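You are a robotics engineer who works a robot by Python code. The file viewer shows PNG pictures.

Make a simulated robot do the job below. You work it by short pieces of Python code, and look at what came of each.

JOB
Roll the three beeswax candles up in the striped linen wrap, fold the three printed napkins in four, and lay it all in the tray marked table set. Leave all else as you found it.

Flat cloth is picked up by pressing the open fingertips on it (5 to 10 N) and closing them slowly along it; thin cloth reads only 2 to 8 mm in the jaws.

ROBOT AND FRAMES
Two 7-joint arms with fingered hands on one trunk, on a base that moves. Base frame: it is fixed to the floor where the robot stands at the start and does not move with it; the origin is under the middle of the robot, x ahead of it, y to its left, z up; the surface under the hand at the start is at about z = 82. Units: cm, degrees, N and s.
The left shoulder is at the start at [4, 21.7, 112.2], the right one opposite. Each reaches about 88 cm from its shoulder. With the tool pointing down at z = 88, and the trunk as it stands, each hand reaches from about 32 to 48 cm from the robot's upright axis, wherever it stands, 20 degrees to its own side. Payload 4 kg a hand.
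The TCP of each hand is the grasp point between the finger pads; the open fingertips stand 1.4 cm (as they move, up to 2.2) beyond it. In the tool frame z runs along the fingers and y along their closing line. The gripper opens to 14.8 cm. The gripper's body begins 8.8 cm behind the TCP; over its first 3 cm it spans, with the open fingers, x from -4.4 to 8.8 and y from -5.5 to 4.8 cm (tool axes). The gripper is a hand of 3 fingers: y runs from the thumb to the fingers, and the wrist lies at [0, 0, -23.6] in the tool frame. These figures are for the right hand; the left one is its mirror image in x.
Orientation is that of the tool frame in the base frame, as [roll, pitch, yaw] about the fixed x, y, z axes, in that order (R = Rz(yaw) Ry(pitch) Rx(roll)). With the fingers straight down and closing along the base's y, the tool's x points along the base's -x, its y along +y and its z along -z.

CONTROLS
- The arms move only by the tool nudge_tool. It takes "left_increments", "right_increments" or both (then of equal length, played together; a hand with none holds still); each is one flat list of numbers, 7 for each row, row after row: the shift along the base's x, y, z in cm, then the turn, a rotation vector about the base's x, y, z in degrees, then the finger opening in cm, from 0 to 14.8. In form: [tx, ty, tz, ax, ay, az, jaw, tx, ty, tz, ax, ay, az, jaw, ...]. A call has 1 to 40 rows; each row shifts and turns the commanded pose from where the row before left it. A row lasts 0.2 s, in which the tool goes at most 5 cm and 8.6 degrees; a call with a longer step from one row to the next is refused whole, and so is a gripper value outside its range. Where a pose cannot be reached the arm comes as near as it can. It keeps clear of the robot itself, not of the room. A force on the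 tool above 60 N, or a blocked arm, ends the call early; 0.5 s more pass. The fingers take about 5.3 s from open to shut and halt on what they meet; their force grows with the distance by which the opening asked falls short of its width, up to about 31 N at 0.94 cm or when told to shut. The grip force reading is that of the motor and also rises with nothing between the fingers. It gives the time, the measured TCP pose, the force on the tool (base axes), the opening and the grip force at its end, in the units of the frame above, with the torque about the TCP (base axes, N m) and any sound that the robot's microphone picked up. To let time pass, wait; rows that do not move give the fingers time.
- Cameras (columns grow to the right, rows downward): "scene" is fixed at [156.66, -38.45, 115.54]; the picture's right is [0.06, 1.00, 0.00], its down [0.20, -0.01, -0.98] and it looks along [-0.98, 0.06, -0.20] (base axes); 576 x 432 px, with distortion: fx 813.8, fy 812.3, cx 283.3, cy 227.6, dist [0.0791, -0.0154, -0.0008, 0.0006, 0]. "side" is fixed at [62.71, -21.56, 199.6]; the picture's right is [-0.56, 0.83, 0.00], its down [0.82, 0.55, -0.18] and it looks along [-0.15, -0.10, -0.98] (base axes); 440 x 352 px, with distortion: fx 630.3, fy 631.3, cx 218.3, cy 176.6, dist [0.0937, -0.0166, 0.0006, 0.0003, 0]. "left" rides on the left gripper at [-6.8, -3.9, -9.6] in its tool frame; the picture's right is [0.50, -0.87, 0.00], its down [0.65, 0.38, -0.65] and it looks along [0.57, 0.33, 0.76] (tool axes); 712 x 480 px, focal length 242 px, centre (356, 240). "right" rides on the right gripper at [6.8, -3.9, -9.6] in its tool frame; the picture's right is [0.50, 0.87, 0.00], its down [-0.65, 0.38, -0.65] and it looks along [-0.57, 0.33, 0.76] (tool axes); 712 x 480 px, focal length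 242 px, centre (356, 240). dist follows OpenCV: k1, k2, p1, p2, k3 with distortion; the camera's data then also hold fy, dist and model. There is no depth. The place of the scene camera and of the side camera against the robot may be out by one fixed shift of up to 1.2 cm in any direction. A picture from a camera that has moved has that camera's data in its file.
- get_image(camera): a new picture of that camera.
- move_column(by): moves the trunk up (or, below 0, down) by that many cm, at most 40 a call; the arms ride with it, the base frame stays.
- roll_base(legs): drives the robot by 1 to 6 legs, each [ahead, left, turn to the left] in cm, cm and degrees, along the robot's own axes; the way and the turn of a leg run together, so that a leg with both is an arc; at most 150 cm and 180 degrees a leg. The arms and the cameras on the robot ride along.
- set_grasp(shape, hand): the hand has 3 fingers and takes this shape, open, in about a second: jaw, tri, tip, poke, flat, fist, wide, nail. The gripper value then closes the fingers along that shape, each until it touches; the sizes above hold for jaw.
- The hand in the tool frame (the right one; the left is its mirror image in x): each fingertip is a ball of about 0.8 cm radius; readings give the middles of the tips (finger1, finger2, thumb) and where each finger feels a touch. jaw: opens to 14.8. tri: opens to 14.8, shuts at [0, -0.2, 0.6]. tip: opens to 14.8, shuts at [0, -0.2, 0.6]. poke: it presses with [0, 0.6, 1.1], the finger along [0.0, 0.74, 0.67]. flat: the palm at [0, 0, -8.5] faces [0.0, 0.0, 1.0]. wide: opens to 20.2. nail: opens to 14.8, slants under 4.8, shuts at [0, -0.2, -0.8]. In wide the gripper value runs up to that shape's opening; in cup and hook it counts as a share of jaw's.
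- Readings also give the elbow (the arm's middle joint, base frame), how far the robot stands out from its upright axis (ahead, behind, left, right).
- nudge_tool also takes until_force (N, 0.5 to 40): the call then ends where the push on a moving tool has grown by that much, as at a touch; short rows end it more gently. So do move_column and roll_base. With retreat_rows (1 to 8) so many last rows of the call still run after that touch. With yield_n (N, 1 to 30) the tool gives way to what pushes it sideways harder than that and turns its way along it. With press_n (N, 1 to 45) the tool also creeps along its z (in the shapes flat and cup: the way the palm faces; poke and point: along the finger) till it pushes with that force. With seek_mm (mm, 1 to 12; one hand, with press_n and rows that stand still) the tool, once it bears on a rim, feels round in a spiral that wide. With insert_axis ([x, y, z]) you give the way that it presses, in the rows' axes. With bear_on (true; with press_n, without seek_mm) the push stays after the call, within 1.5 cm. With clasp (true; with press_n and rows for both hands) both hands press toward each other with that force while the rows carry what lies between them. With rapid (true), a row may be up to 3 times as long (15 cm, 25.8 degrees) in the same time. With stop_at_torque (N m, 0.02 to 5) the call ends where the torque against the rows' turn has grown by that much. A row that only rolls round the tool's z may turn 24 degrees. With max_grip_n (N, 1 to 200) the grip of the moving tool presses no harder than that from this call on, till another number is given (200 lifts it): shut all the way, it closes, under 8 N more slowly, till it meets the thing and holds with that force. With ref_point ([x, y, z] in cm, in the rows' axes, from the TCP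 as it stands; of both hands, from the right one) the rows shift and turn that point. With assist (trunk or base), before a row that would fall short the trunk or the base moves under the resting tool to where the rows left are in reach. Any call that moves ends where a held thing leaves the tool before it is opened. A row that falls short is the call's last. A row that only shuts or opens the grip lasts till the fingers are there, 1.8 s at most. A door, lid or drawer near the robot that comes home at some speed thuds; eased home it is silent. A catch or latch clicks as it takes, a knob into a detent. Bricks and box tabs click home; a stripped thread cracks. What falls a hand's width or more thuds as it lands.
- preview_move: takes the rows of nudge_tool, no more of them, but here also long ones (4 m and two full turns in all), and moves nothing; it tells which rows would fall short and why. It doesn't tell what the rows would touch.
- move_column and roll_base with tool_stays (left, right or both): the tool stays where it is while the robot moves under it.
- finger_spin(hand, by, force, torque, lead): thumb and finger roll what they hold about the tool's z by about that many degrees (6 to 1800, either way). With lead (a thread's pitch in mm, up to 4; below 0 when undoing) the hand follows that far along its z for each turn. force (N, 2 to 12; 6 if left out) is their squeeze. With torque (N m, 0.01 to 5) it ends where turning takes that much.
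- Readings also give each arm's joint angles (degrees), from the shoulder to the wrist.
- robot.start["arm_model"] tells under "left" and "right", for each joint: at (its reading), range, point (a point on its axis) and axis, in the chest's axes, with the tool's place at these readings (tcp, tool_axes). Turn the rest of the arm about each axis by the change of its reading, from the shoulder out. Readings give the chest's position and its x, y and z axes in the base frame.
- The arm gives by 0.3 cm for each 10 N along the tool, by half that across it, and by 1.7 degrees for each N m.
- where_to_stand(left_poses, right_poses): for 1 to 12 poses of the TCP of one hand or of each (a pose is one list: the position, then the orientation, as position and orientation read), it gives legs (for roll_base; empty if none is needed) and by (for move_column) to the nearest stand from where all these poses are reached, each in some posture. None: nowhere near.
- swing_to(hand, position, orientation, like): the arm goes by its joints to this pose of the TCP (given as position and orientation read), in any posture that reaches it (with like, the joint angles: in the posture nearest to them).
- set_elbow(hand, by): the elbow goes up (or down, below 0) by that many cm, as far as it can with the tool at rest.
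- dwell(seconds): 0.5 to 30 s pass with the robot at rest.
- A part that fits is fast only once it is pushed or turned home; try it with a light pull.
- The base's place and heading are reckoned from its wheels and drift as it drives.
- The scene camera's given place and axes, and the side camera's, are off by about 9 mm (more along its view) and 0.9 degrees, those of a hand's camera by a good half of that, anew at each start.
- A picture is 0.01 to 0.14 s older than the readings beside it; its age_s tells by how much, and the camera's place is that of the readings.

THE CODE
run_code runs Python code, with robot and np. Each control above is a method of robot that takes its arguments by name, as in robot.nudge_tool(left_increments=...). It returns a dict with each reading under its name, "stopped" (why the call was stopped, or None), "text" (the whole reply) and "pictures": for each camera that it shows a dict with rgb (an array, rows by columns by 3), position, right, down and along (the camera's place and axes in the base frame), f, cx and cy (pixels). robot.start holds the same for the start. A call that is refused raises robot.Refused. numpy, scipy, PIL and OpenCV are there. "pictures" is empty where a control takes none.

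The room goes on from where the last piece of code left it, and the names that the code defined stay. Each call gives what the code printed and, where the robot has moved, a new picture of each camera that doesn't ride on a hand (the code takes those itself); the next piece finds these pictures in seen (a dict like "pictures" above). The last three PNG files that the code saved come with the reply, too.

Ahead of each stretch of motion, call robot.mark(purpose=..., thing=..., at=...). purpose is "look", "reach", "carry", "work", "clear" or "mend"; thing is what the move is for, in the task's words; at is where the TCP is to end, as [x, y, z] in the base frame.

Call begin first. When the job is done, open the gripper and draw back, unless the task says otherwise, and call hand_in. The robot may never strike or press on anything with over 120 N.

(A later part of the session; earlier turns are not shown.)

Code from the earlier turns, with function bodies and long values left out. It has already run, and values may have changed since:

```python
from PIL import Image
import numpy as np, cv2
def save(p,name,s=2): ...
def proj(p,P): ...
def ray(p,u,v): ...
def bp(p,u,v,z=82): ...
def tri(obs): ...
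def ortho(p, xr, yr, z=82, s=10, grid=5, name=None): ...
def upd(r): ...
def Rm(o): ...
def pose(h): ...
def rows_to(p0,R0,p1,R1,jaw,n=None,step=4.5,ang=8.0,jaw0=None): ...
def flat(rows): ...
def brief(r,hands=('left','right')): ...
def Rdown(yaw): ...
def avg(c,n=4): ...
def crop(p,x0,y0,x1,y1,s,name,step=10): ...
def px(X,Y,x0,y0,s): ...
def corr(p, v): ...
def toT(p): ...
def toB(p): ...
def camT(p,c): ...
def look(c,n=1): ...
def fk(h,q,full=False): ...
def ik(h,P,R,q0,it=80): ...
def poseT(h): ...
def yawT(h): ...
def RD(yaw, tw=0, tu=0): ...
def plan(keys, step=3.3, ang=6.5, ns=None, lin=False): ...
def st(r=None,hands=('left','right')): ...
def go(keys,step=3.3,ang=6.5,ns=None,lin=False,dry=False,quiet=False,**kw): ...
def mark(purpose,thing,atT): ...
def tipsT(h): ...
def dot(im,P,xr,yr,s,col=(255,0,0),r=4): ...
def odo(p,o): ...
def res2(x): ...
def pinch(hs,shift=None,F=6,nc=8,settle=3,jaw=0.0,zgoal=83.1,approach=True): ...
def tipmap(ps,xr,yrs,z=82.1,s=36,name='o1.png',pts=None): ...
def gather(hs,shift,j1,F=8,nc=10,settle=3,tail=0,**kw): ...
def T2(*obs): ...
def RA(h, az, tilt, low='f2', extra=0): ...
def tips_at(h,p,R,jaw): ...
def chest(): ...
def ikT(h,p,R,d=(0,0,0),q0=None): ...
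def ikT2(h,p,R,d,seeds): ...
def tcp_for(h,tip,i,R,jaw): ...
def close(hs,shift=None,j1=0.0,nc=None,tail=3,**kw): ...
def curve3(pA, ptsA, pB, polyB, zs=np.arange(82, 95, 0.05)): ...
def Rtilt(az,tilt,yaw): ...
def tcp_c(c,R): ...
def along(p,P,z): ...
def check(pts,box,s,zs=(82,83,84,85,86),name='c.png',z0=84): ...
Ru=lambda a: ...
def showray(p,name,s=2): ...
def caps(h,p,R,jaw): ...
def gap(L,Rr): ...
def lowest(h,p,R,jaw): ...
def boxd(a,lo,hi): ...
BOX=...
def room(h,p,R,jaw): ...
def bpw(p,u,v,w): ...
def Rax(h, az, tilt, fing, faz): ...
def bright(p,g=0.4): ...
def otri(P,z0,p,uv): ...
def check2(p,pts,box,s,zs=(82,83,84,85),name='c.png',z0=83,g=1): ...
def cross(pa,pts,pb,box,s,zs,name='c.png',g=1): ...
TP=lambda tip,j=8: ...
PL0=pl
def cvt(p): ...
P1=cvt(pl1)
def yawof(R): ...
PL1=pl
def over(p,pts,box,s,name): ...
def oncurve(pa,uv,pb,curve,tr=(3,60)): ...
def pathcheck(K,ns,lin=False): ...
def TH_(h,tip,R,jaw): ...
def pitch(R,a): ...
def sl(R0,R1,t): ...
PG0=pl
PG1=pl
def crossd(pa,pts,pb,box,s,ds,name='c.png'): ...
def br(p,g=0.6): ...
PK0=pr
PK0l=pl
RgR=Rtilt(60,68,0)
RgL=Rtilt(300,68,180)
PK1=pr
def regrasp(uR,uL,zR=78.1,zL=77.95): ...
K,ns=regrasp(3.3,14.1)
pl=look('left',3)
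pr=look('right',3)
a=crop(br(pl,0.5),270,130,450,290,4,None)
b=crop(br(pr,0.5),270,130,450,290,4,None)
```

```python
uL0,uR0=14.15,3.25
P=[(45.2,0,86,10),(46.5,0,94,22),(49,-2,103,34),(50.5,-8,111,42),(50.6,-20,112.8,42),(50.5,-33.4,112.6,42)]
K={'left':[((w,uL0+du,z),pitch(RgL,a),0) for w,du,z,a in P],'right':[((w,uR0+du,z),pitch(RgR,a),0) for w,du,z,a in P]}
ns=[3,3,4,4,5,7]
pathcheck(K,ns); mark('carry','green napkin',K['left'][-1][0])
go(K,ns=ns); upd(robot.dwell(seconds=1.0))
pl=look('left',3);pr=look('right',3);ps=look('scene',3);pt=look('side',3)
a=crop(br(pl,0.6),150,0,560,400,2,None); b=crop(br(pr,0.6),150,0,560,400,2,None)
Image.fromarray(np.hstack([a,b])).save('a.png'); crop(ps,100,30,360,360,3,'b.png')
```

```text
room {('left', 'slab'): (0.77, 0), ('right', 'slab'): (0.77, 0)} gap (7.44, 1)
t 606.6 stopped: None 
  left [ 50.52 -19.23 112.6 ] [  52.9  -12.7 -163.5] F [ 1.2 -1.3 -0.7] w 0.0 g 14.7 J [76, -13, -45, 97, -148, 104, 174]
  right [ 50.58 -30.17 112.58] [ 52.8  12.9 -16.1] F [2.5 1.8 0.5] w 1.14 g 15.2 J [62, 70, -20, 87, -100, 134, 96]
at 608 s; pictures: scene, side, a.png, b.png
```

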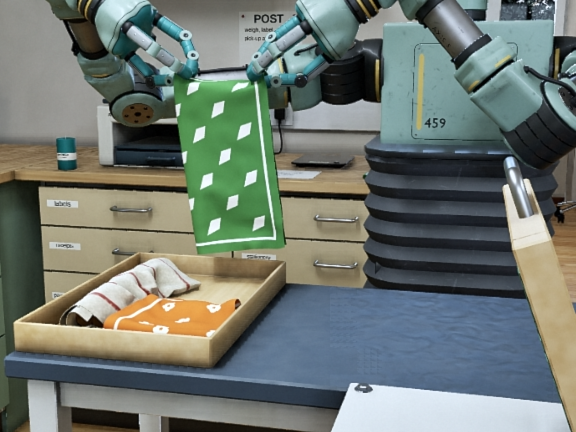

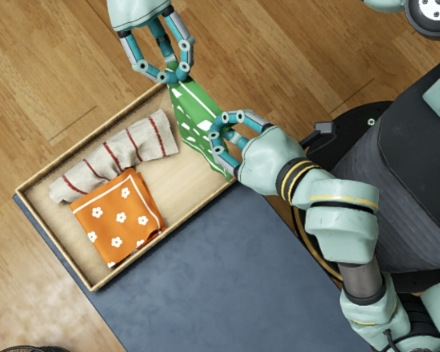

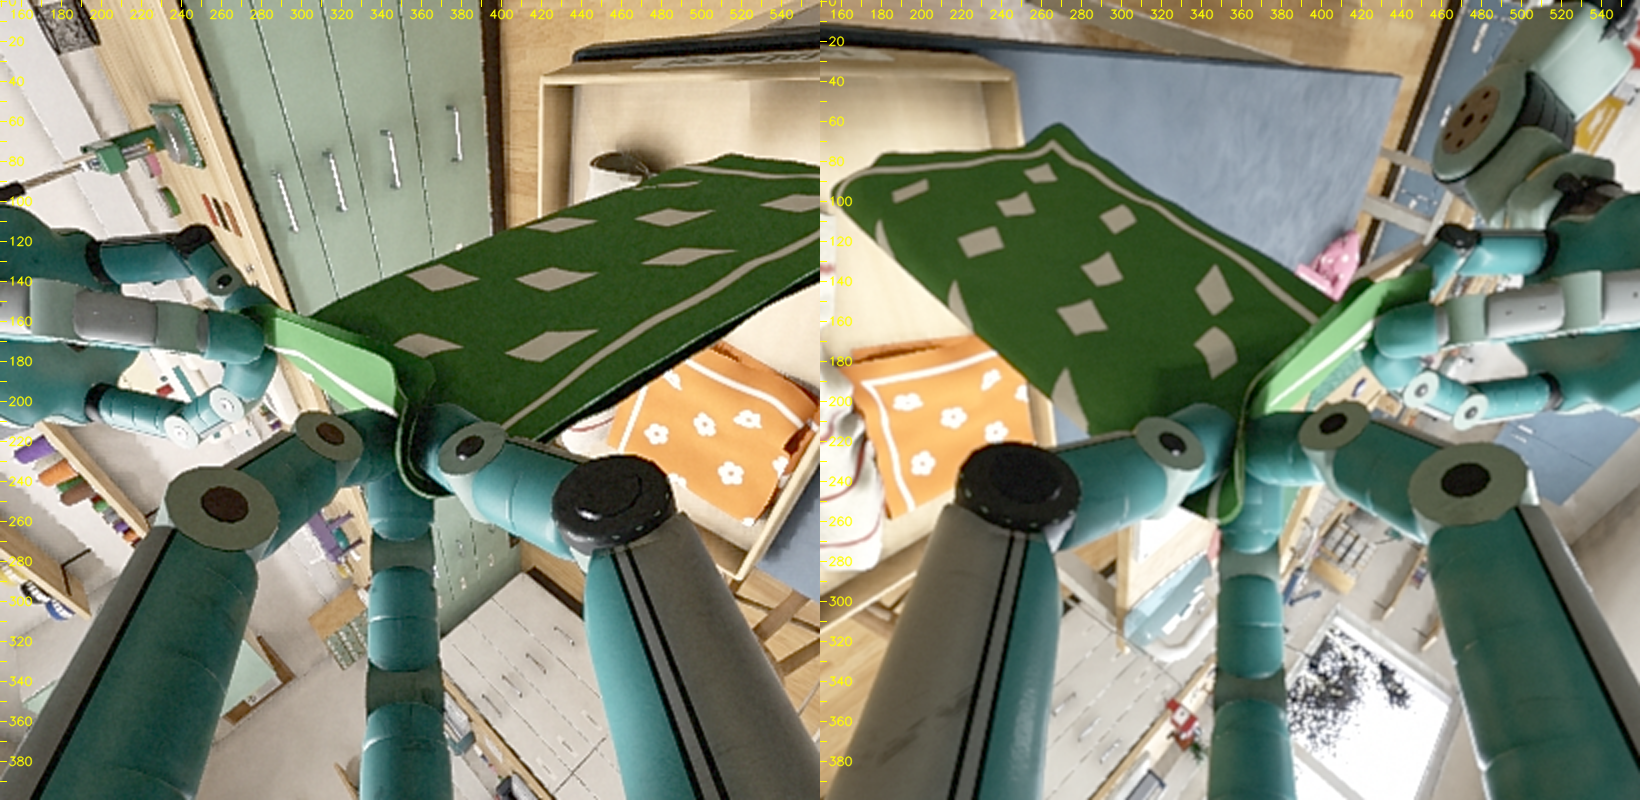

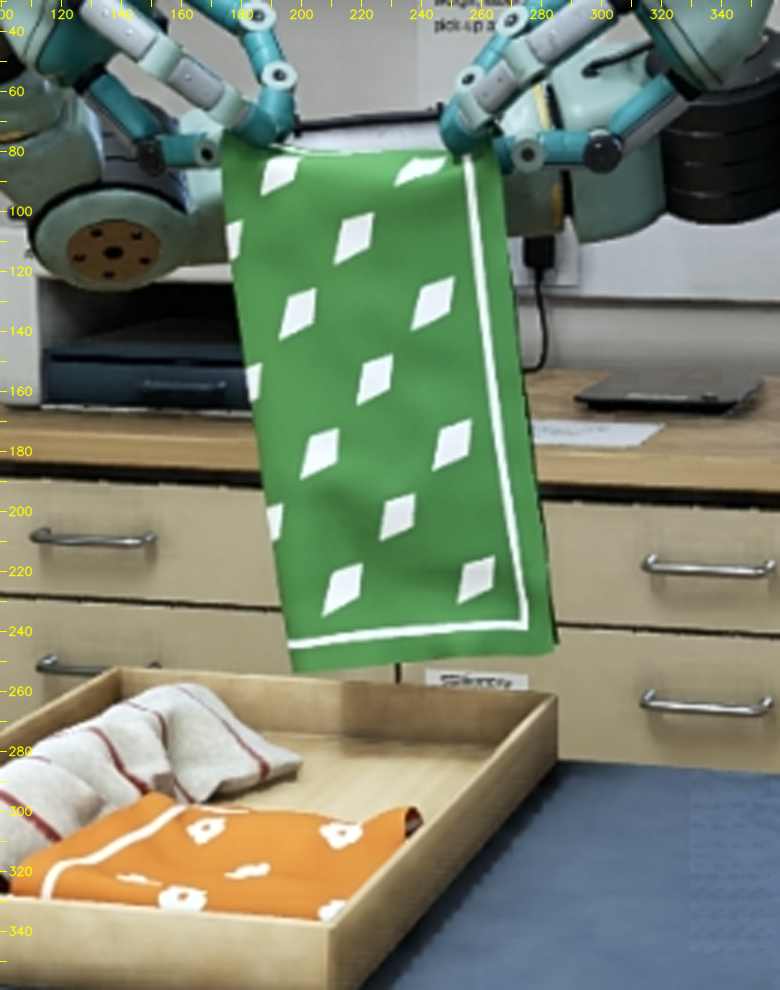

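```python
print('left bottom',tri([(ps,285,245),(pr,268,61)]),tri([(ps,284,247),(pt,236,180)]))
print('right bottom',tri([(ps,197.5,253),(pr,155,95)]),tri([(ps,197.5,253),(pr,180,76)]))
print('top',bpw(ps,174,75,52).round(1),bpw(ps,266,78,52).round(1), 'bottom',bpw(ps,197.5,253,53).round(1),bpw(ps,285,245,53).round(1))
crop(br(pt,0.8),150,50,270,200,6,'a.png'); crop(br(pr,0.6),120,40,320,160,5,'b.png')
```

```text
left bottom (array([ 49.83, -15.7 ,  88.21]), [0.05, 0.05]) (array([ 50.52, -15.57,  88.04]), [0.16, 0.16])
right bottom (array([ 52.53, -28.05,  86.89]), [0.1, 0.1]) (array([ 51.49, -26.93,  87.18]), [1.56, 1.56])
top [ 52.  -31.3 112.2] [ 52. -18. 112.] bottom [ 53. -28.  87.] [ 53.  -15.   88.9]
at 608 s; pictures: a.png, b.png
```

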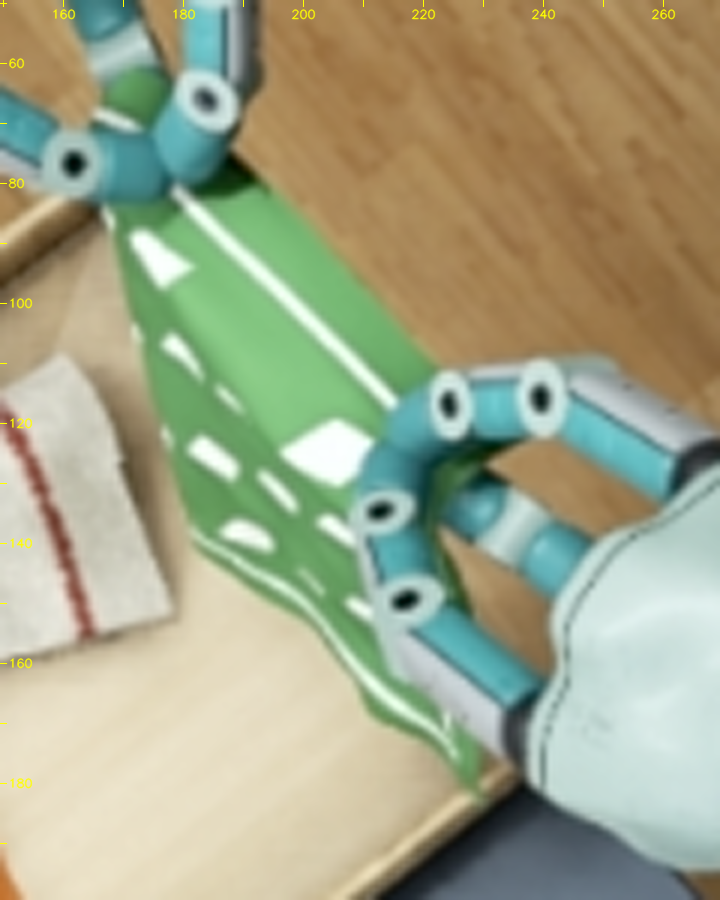

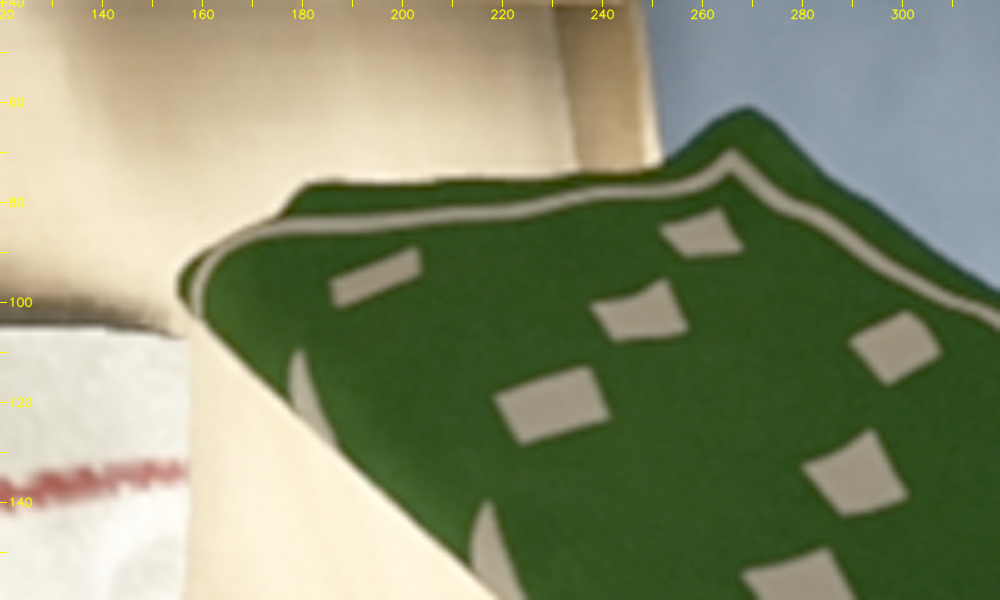

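```python
def pair(w,z,phi,RL_,RR_,uL=-18.9,uR=-29.75,d=0.6):
    t=np.array([np.sin(np.radians(phi)),0,np.cos(np.radians(phi))]); m=np.array([w,0,z])
    return (m-d*t+[0,uL,0],RL_,0),(m+d*t+[0,uR,0],RR_,0)
LL,RRr=pitch(RgL,42),pitch(RgR,42)
P=[(50.1,112,0),(50.1,108.6,0),(53,106.3,8),(57.5,104,18),(61.5,101.6,24),(64.3,98.4,22),(66,95,12)]
pp=[pair(w,z,ph,LL,RRr) for w,z,ph in P]
K={'left':[p[0] for p in pp],'right':[p[1] for p in pp]}; ns=[4,4,3,3,3,3,3]
pathcheck(K,ns); go(K,ns=ns,dry=True)
```

```text
room {} gap (7.42, 1)
23 rows; every row is in reach
left fingertips at the last pose, as now bent (base frame): [[56.7, -38.5, 94.4], [57.7, -38.5, 94.3], [57.1, -37.7, 93.2]]
right fingertips at the last pose, as now bent (base frame): [[54.0, -47.3, 95.9], [54.8, -47.9, 95.8], [53.9, -48.1, 94.6]]
at 608 s; pictures: scene, side
```

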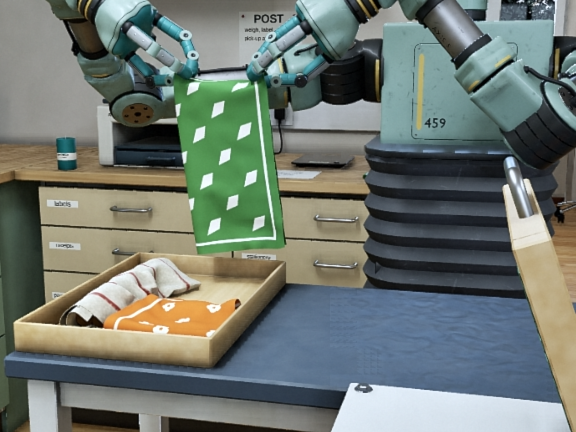

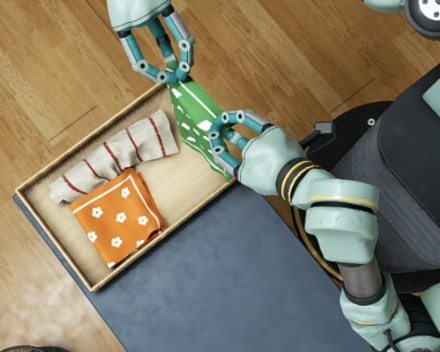

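```python
mark('carry','green napkin',K['left'][-1][0])
go({h:k[:1] for h,k in K.items()},ns=[3])
pr=look('right',3);ps=look('scene',3);pt=look('side',3)
a=crop(ps,150,190,310,320,5,None); b=crop(br(pr,0.6),120,20,280,150,5,None); Image.fromarray(np.hstack([a,b])).save('a.png')
```

```text
t 608.9 stopped: None 
  left [ 50.09 -18.89 111.39] [  52.9  -12.7 -164. ] F [ 1.5 -1.  -0.2] w 0.0 g 14.4 J [74, -13, -45, 99, -149, 104, 174]
  right [ 50.06 -29.73 112.6 ] [ 52.8  12.8 -16.2] F [2.7 1.9 1.3] w 1.14 g 14.4 J [61, 70, -19, 89, -99, 133, 99]
at 609 s; pictures: scene, side, a.png
```

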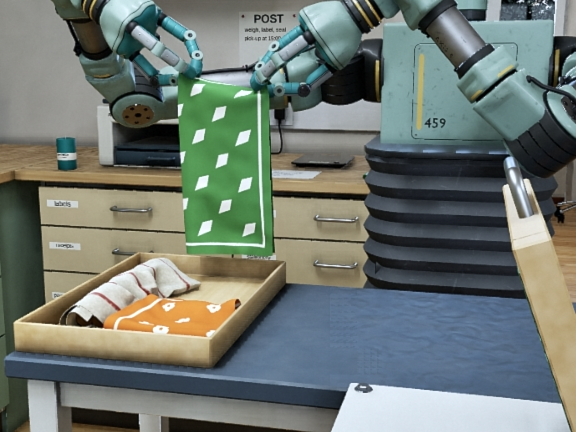

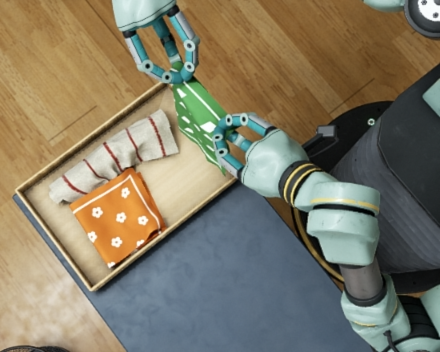

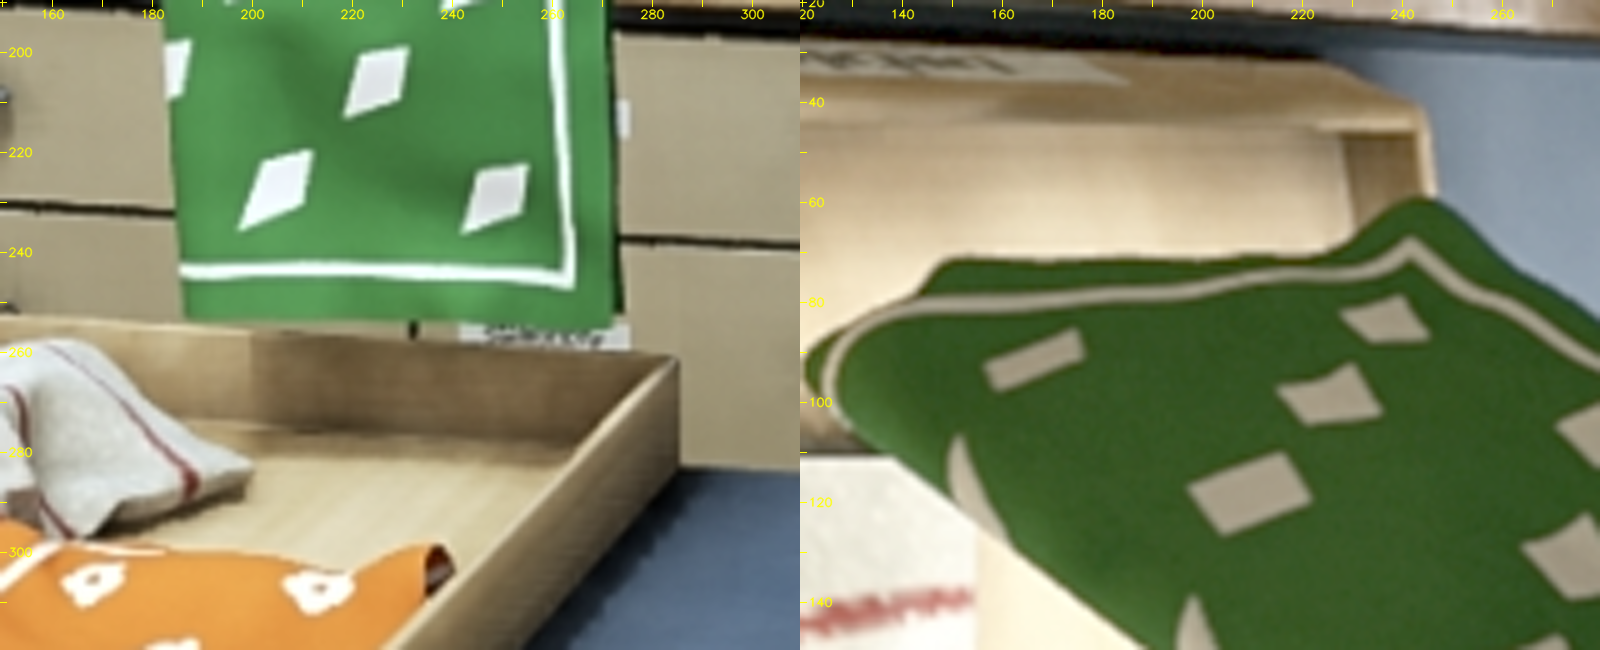

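```python
print(tri([(ps,274.5,252),(pr,244,59)]), bpw(ps,272,254,51.8).round(2), bpw(ps,186.5,253,52).round(2))
print('wall inner top corner',bp(pr,243,45,85.37).round(2), bp(ps,282,262,85.37).round(2))
```

```text
(array([ 49.38, -17.42,  86.93]), [0.0, 0.0]) [ 51.8  -17.19  87.22] [ 52.   -30.04  86.62]
wall inner top corner [ 48.44 -16.26  85.37] [ 48.91 -16.4   85.37]
at 609 s; pictures: none, as the robot has not moved
```

```python
pp=[pair(w,z+0.1,ph,LL,RRr,uL=-19.15,uR=-30.0,d=0.7) for w,z,ph in P[1:]]
K={'left':[p[0] for p in pp],'right':[p[1] for p in pp]}
go(K,ns=[4,3,3,3,3,3])
pl=look('left',3);pr=look('right',3);ps=look('scene',3);pt=look('side',3)
a=crop(br(pl,0.7),250,0,712,400,2,None); b=crop(br(pr,0.7),0,0,462,400,2,None)
Image.fromarray(np.hstack([a,b])).save('a.png'); crop(ps,60,170,320,360,4,'b.png'); ortho(pt,(44,72),(-42,-10),82.7,s=26,name='c.png')
```

```text
t 613.7 stopped: None 
  left [ 65.88 -19.2   94.34] [  52.8  -12.7 -164. ] F [ 0.8 -1.4  0. ] w 0.0 g 14.8 J [64, -12, -46, 63, -136, 79, 143]
  right [ 66.2 -30.   95.8] [ 53.1  12.5 -16.1] F [2.6 1.8 2.1] w 1.14 g 14.9 J [68, 50, -41, 49, -112, 126, 68]
at 614 s; pictures: scene, side, a.png, b.png, c.png
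```

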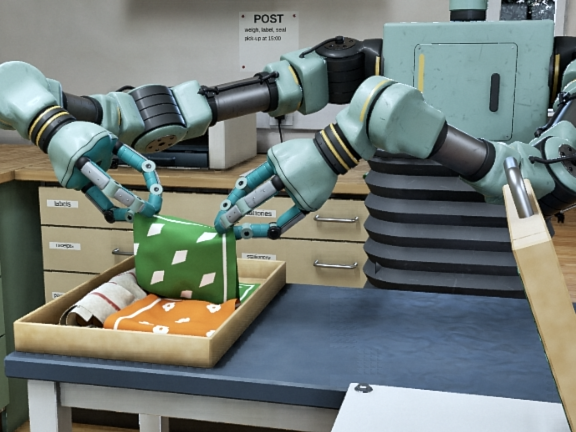

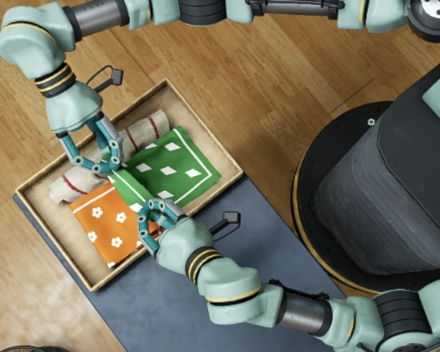

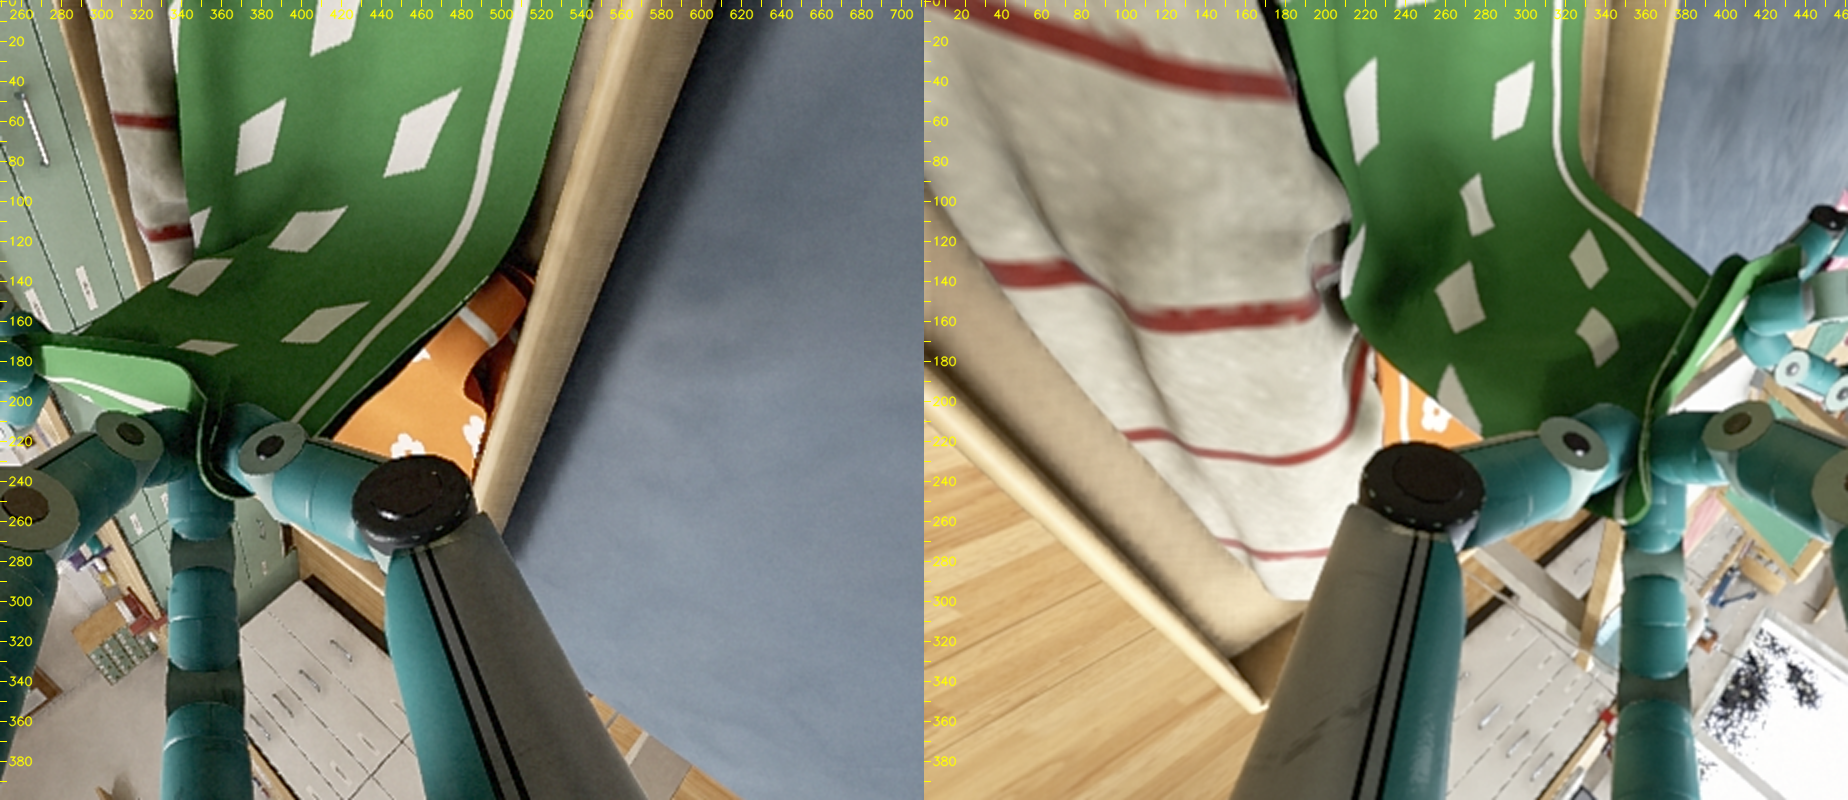

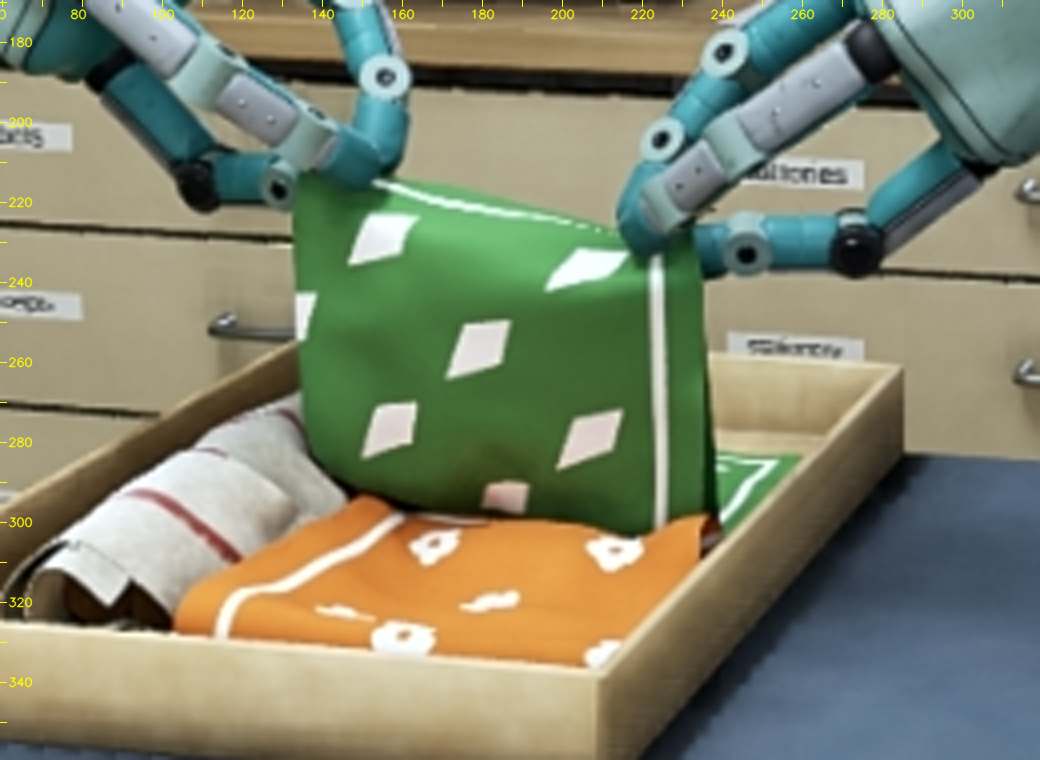

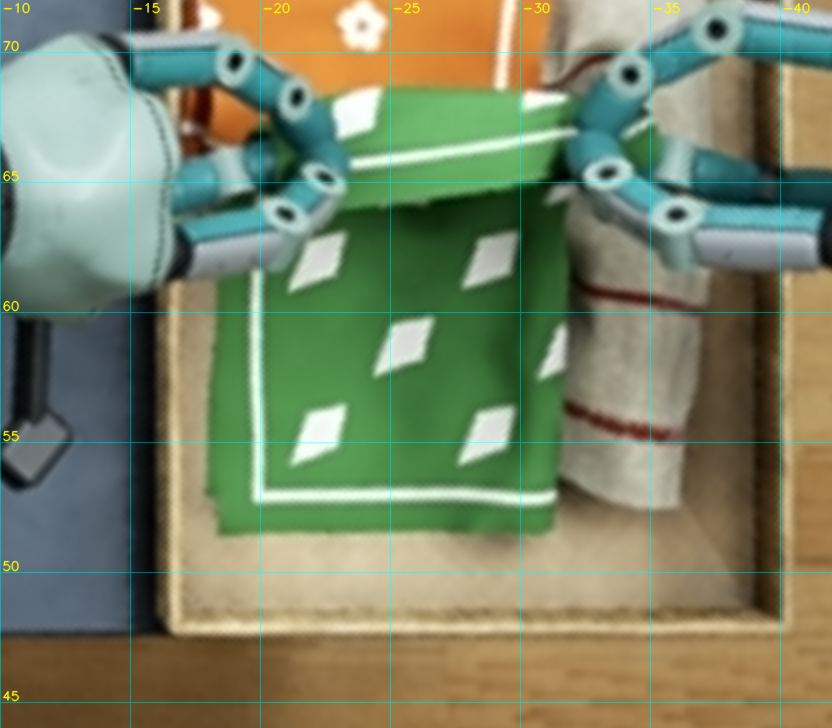

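```python
BOX['green']=(np.array([51.5,-31.5,82]),np.array([65,-18,83.3]))
for tl,yl,z in [(52,190,88.6),(40,180,87.6),(30,170,87),(27,150,86.6)]:
    Rl=Rtilt(285,tl,yl); Rr_=Rtilt(75,tl,180-yl)
    print(tl,yl,z,[room('left',(53.6,-19.2,z),Rl,j) for j in (0,2.4)],[room('right',(52.5,-30,z+0.6),Rr_,j) for j in (0,2.4)])
    K={'left':[((63,-19.2,93.6),sl(LL,Rl,.25),0),((59.4,-19.2,91.6),sl(LL,Rl,.5),0),((56,-19.2,z+1.8),sl(LL,Rl,.8),0),((53.6,-19.2,z),Rl,0)],
       'right':[((62.8,-30,95),sl(RRr,Rr_,.25),0),((58.6,-30,92.7),sl(RRr,Rr_,.5),0),((54.9,-30,z+2.5),sl(RRr,Rr_,.8),0),((52.5,-30,z+0.6),Rr_,0)]}
    go(K,ns=[3,3,3,3],dry=True)
```

```text
52 190 88.6 [{'trayL': 0.63}, {'trayL': -0.01, 'green': 2.46}] [{'trayR': 1.86, 'trayN': 2.03, 'roll': 0.62}, {'trayR': 1.48, 'trayN': 1.82, 'roll': 0.17}]
12 rows; every row is in reach
left fingertips at the last pose, as now bent (base frame): [[44.8, -35.1, 88.5], [45.8, -35.1, 88.7], [45.6, -34.3, 87.5]]
right fingertips at the last pose, as now bent (base frame): [[40.9, -43.5, 89.3], [41.7, -44.1, 89.5], [41.1, -44.5, 88.2]]
40 180 87.6 [{'trayL': 0.27, 'green': 2.49}, {'trayL': -0.14, 'green': 1.75}] [{'trayR': 2.03, 'roll': 0.1}, {'trayR': 1.66, 'roll': -0.38, 'green': 2.35}]
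12 rows; every row is in reach
left fingertips at the last pose, as now bent (base frame): [[44.7, -34.9, 87.3], [45.7, -35.1, 87.5], [45.7, -34.1, 86.5]]
right fingertips at the last pose, as now bent (base frame): [[40.8, -43.6, 88.2], [41.7, -44.0, 88.4], [41.1, -44.8, 87.3]]
30 170 87 [{'trayL': 0.27, 'trayN': 2.33, 'green': 1.97}, {'trayL': -0.39, 'trayN': 1.96, 'green': 1.44}] [{'trayN': 2.39, 'roll': -0.11}, {'trayR': 2.4, 'trayN': 1.78, 'roll': -0.71, 'green': 2.02}]
12 rows; every row is in reach
left fingertips at the last pose, as now bent (base frame): [[44.7, -34.7, 86.5], [45.6, -35.1, 86.8], [45.9, -33.9, 86.0]]
right fingertips at the last pose, as now bent (base frame): [[40.7, -43.6, 87.5], [41.6, -43.9, 87.8], [41.2, -45.0, 86.9]]
27 150 86.6 [{'trayL': 0.27, 'trayN': 1.62, 'green': 1.66}, {'trayL': -0.35, 'trayN': 1.02, 'green': 1.28}] [{'trayN': 1.57, 'roll': -0.24, 'green': 2.26}, {'trayN': 1.08, 'roll': -0.77, 'green': 1.87}]
12 rows; every row is in reach
left fingertips at the last pose, as now bent (base frame): [[44.7, -34.5, 85.9], [45.4, -35.1, 86.3], [46.1, -34.0, 85.7]]
right fingertips at the last pose, as now bent (base frame): [[40.6, -43.8, 86.9], [41.5, -43.7, 87.4], [41.5, -45.0, 86.6]]
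at 614 s; pictures: scene, side
```

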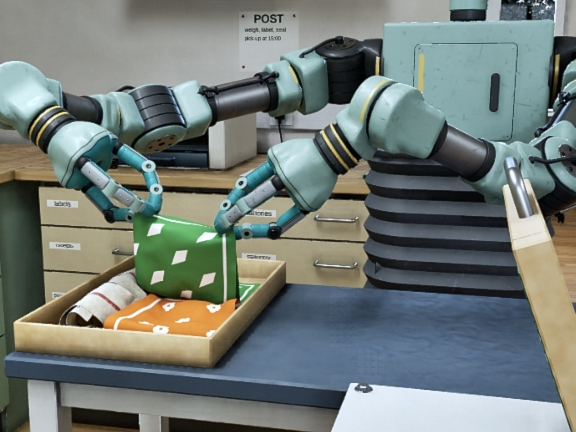

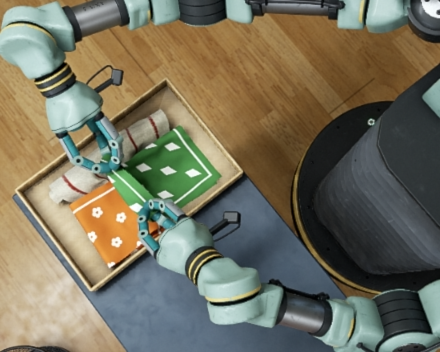

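```python
Rl=Rtilt(285,35,178); Rr_=Rtilt(75,35,2)
K={'left':[((63,-19.2,93.6),sl(LL,Rl,.25),0),((59.6,-19.2,91.8),sl(LL,Rl,.5),0),((56.4,-19.3,89.7),sl(LL,Rl,.8),0),((54.1,-19.4,87.9),Rl,0)],
   'right':[((62.8,-30,95),sl(RRr,Rr_,.25),0),((58.8,-30,92.8),sl(RRr,Rr_,.5),0),((55.2,-30,90.4),sl(RRr,Rr_,.8),0),((52.9,-30,88.4),Rr_,0)]}
pathcheck(K,[3,3,3,3]); mark('work','green napkin',K['left'][-1][0]); go(K,ns=[3,3,3,3])
pl=look('left',3);pr=look('right',3);ps=look('scene',3);pt=look('side',3)
a=crop(br(pl,0.7),250,50,712,450,2,None); b=crop(br(pr,0.7),0,50,462,450,2,None)
Image.fromarray(np.hstack([a,b])).save('a.png'); crop(ps,60,170,320,360,4,'b.png'); ortho(pt,(44,72),(-42,-10),83.5,s=26,name='c.png')
```

```text
room {('left', 'trayL'): (0.84, 11), ('right', 'roll'): (0.44, 11)} gap (7.4, 11)
t 616.7 stopped: None 
  left [ 54.11 -19.34  88.  ] [  34.2    9.7 -178.9] F [ 0.6 -3.7 -0.7] w 0.0 g 15.1 J [66, -10, -70, 86, -151, 90, 148]
  right [ 52.88 -29.77  88.51] [33.9 -9.8 -0.7] F [2.7 2.1 0.5] w 1.12 g 14.9 J [30, 70, -20, 101, -107, 100, 76]
at 617 s; pictures: scene, side, a.png, b.png, c.png
```

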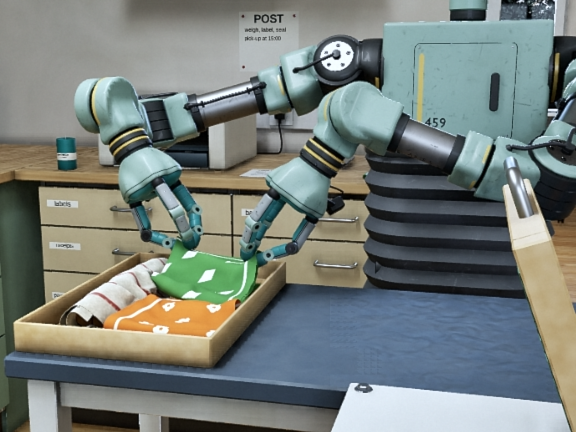

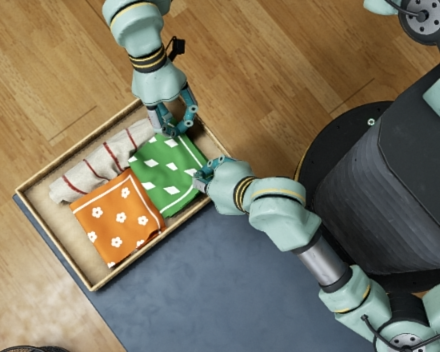

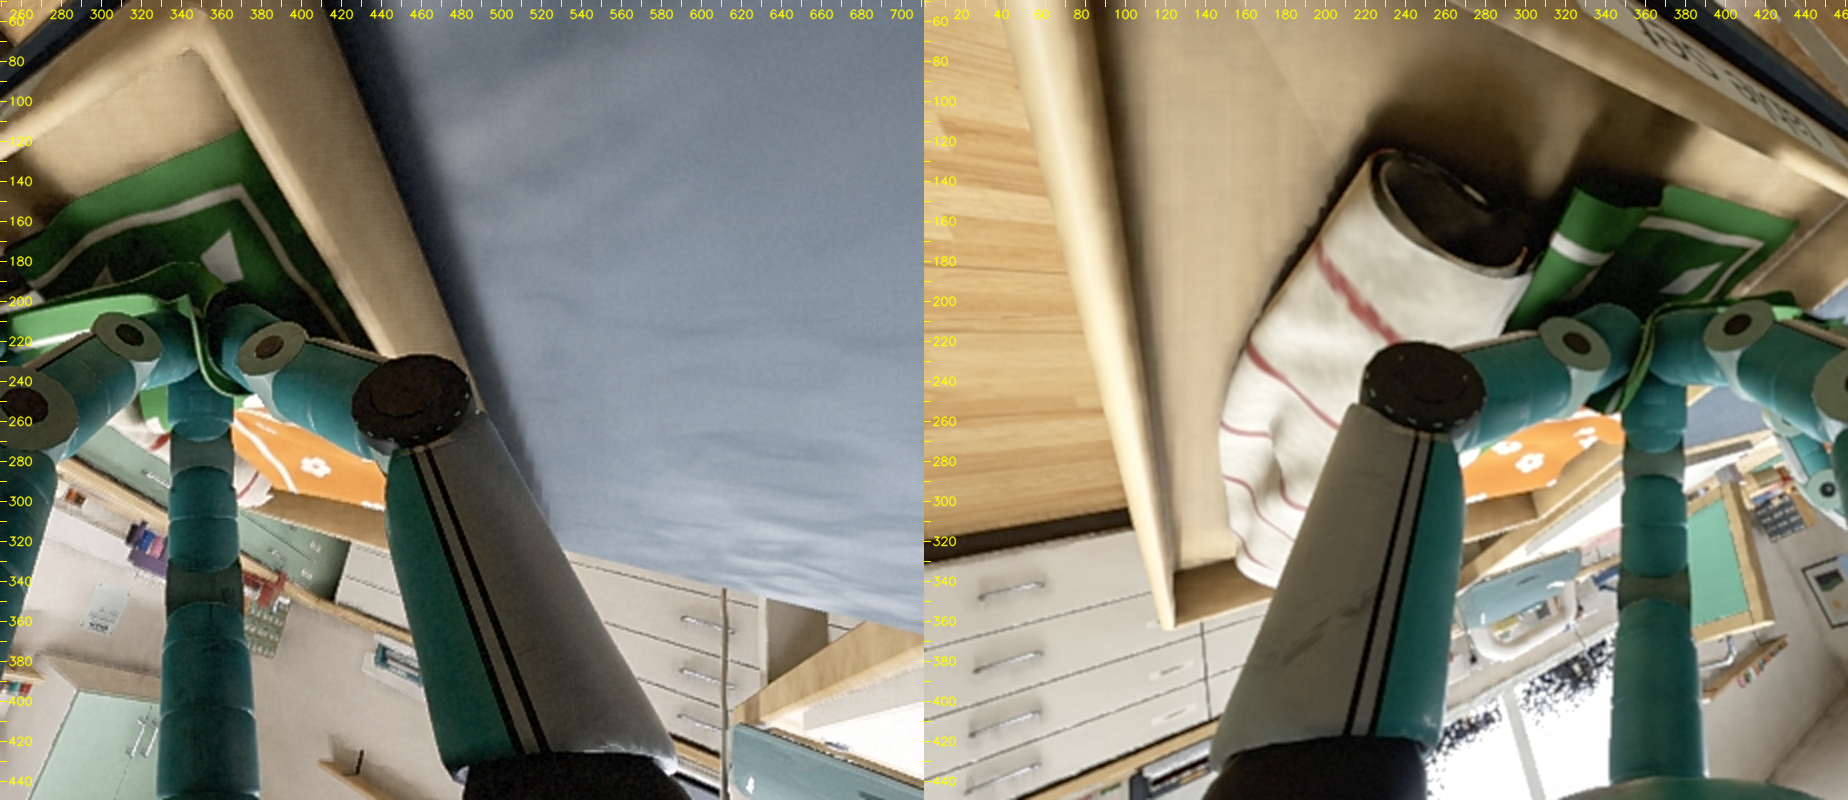

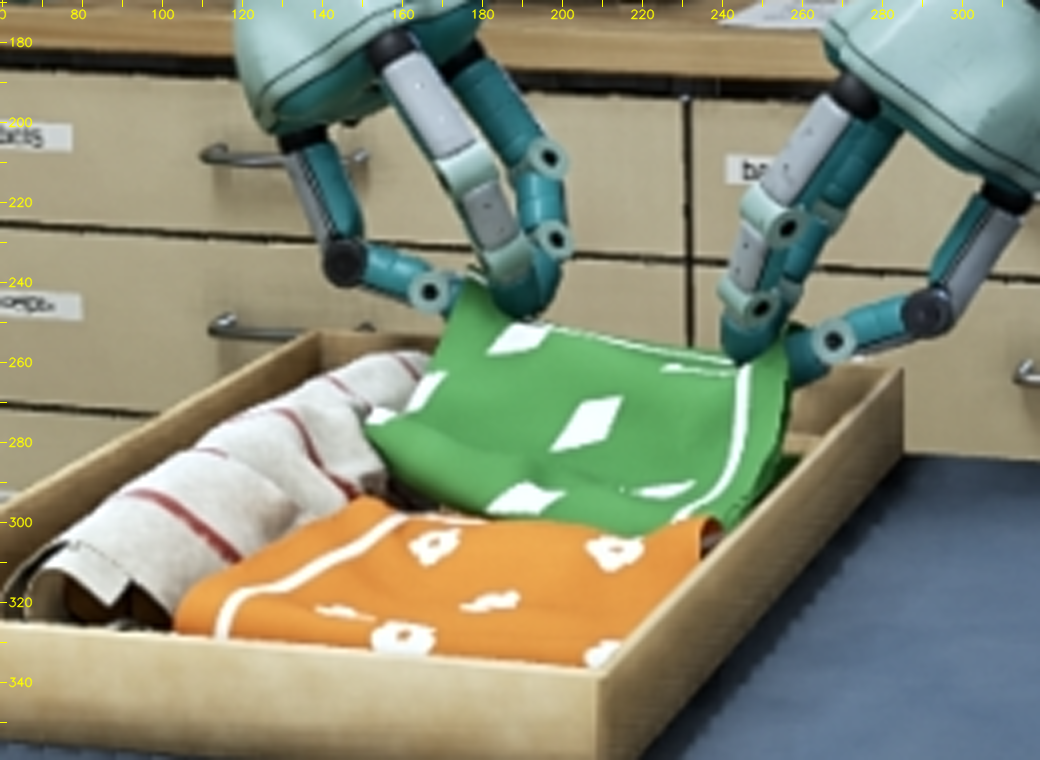

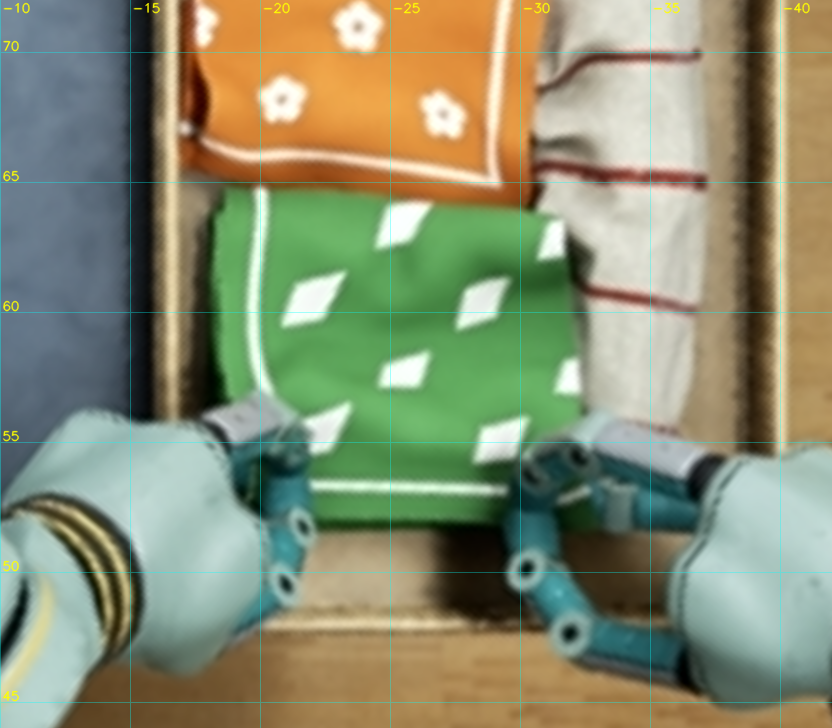

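```python
pL,_=poseT('left'); pR,_=poseT('right')
K={'left':[(pL+[0,0.3,0.3],Rl,2.3),(pL+[-0.3,3.4,1.6],Rl,2.6),(pL+[-0.5,7,6],Rl,3)],
   'right':[(pR+[0,-0.3,0.4],Rr_,2.3),(pR+[-0.8,-3.2,1.8],Rr_,2.6),(pR+[-2,-4,7.5],Rr_,3)]}
pathcheck(K,[5,3,3]); mark('clear','green napkin',K['left'][-1][0]); go(K,ns=[5,3,3])
ps=look('scene',3);pt=look('side',3)
crop(ps,0,200,320,380,4,'b.png'); ortho(pt,(44,86),(-42,-10),83.5,s=22,name='c.png')
```

```text
room {('left', 'trayL'): (0.44, 0), ('left', 'green'): (2.3, 0), ('right', 'roll'): (-0.0, 0)} gap (6.52, 0)
t 620.2 stopped: None 
  left [ 53.58 -12.35  93.95] [  33.7    9.5 -179. ] F [ 0.7 -1.5  0.4] w 2.96 g 0.1 J [71, 0, -66, 100, -147, 99, 149]
  right [ 50.83 -33.94  95.96] [33.9 -9.7 -1.2] F [1.8 0.2 0.6] w 2.92 g 0.2 J [35, 79, -19, 98, -102, 109, 70]
at 620 s; pictures: scene, side, b.png, c.png
```

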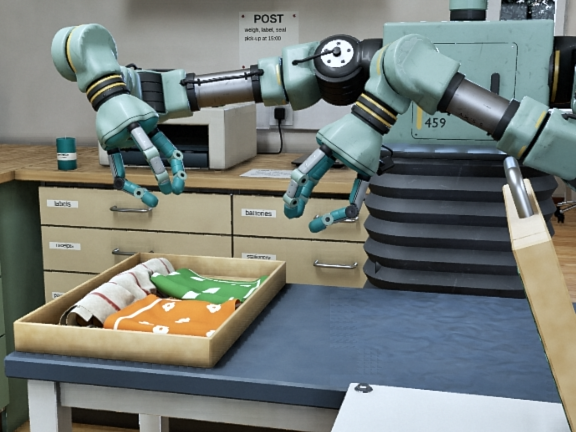

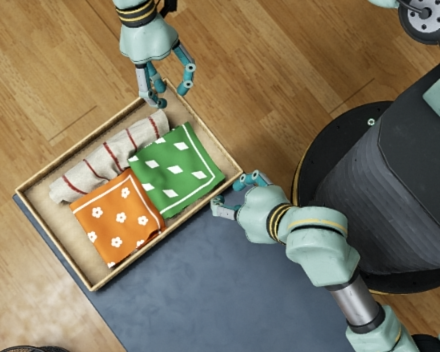

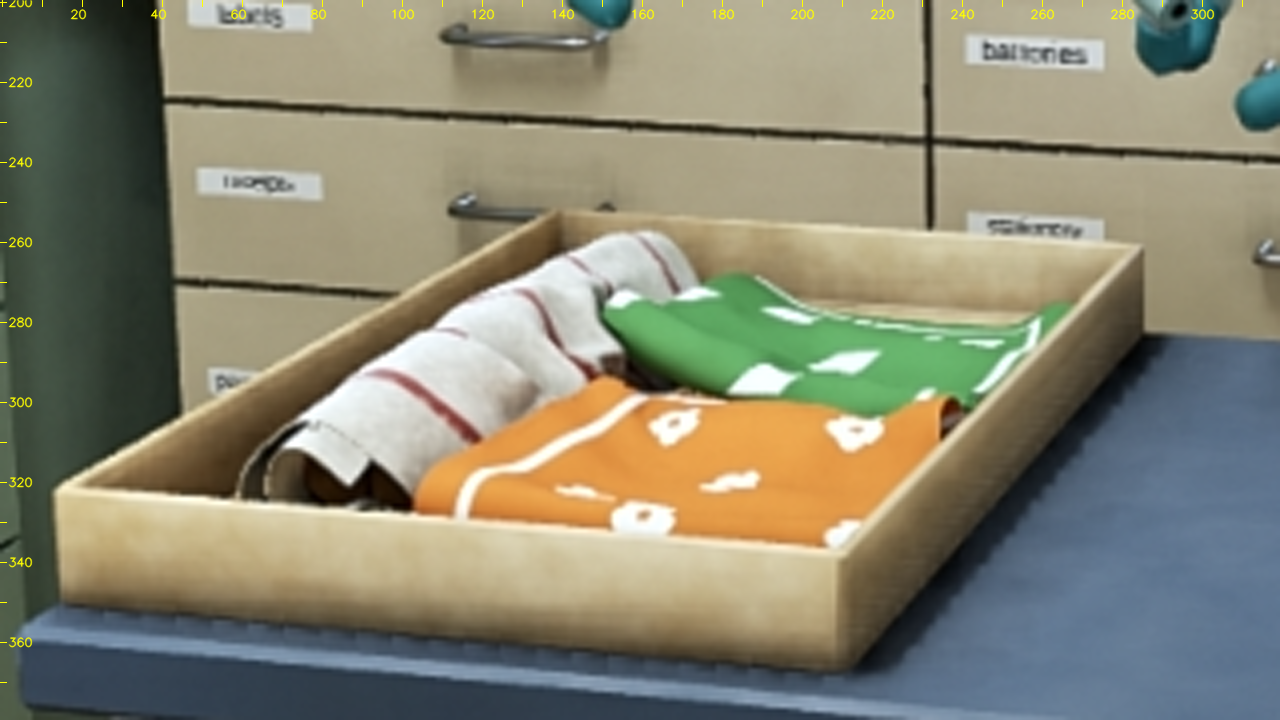

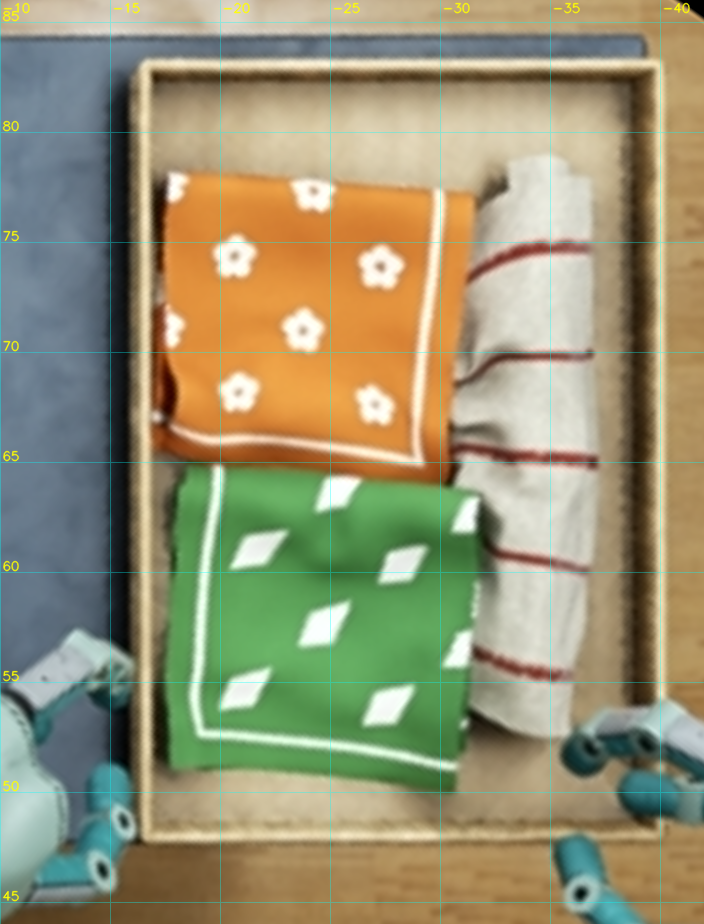

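```python
BOX['green']=(np.array([50.5,-31.8,82]),np.array([65,-17.5,84.5]))
V={'PL0':PL0,'PL1':PL1,'PG0':PG0,'PG1':PG1,'P1':P1,'PK0':PK0,'PK1':PK1,'PK0l':PK0l}
ims=[]
for k,p in V.items():
    print(k,np.round(p['position'],1),np.round(proj(p,[76,43,83])))
for k in ['PL0','PL1','PG0','PG1','P1','PK0']:
    im=ortho(br(V[k],0.9),(63,89),(30,58),83,s=20); cv2.putText(im,k,(250,30),0,0.8,(255,255,255),2); ims.append(im)
Image.fromarray(np.vstack([np.hstack(ims[:3]),np.hstack(ims[3:])])).save('a.png')
crop(PK0,160,0,340,130,8,'b.png')
```

```text
PL0 [ 50.2  25.5 105.6] [757. 140.]
PL1 [ 59.1  37.5 100.1] [590. 176.]
PG0 [ 49.7  47.8 107.4] [434. 258.]
PG1 [48.1 63.6 89.9] [420. 316.]
P1 [ 41.6  20.9 127.6] [176. 172.]
PK0 [ 71.3  23.9 122.6] [256.  42.]
PK1 [74.7 17.8 97.2] [-226.  133.]
PK0l [ 35.8  24.  118.2] [491. 264.]
at 620 s; pictures: a.png, b.png
```

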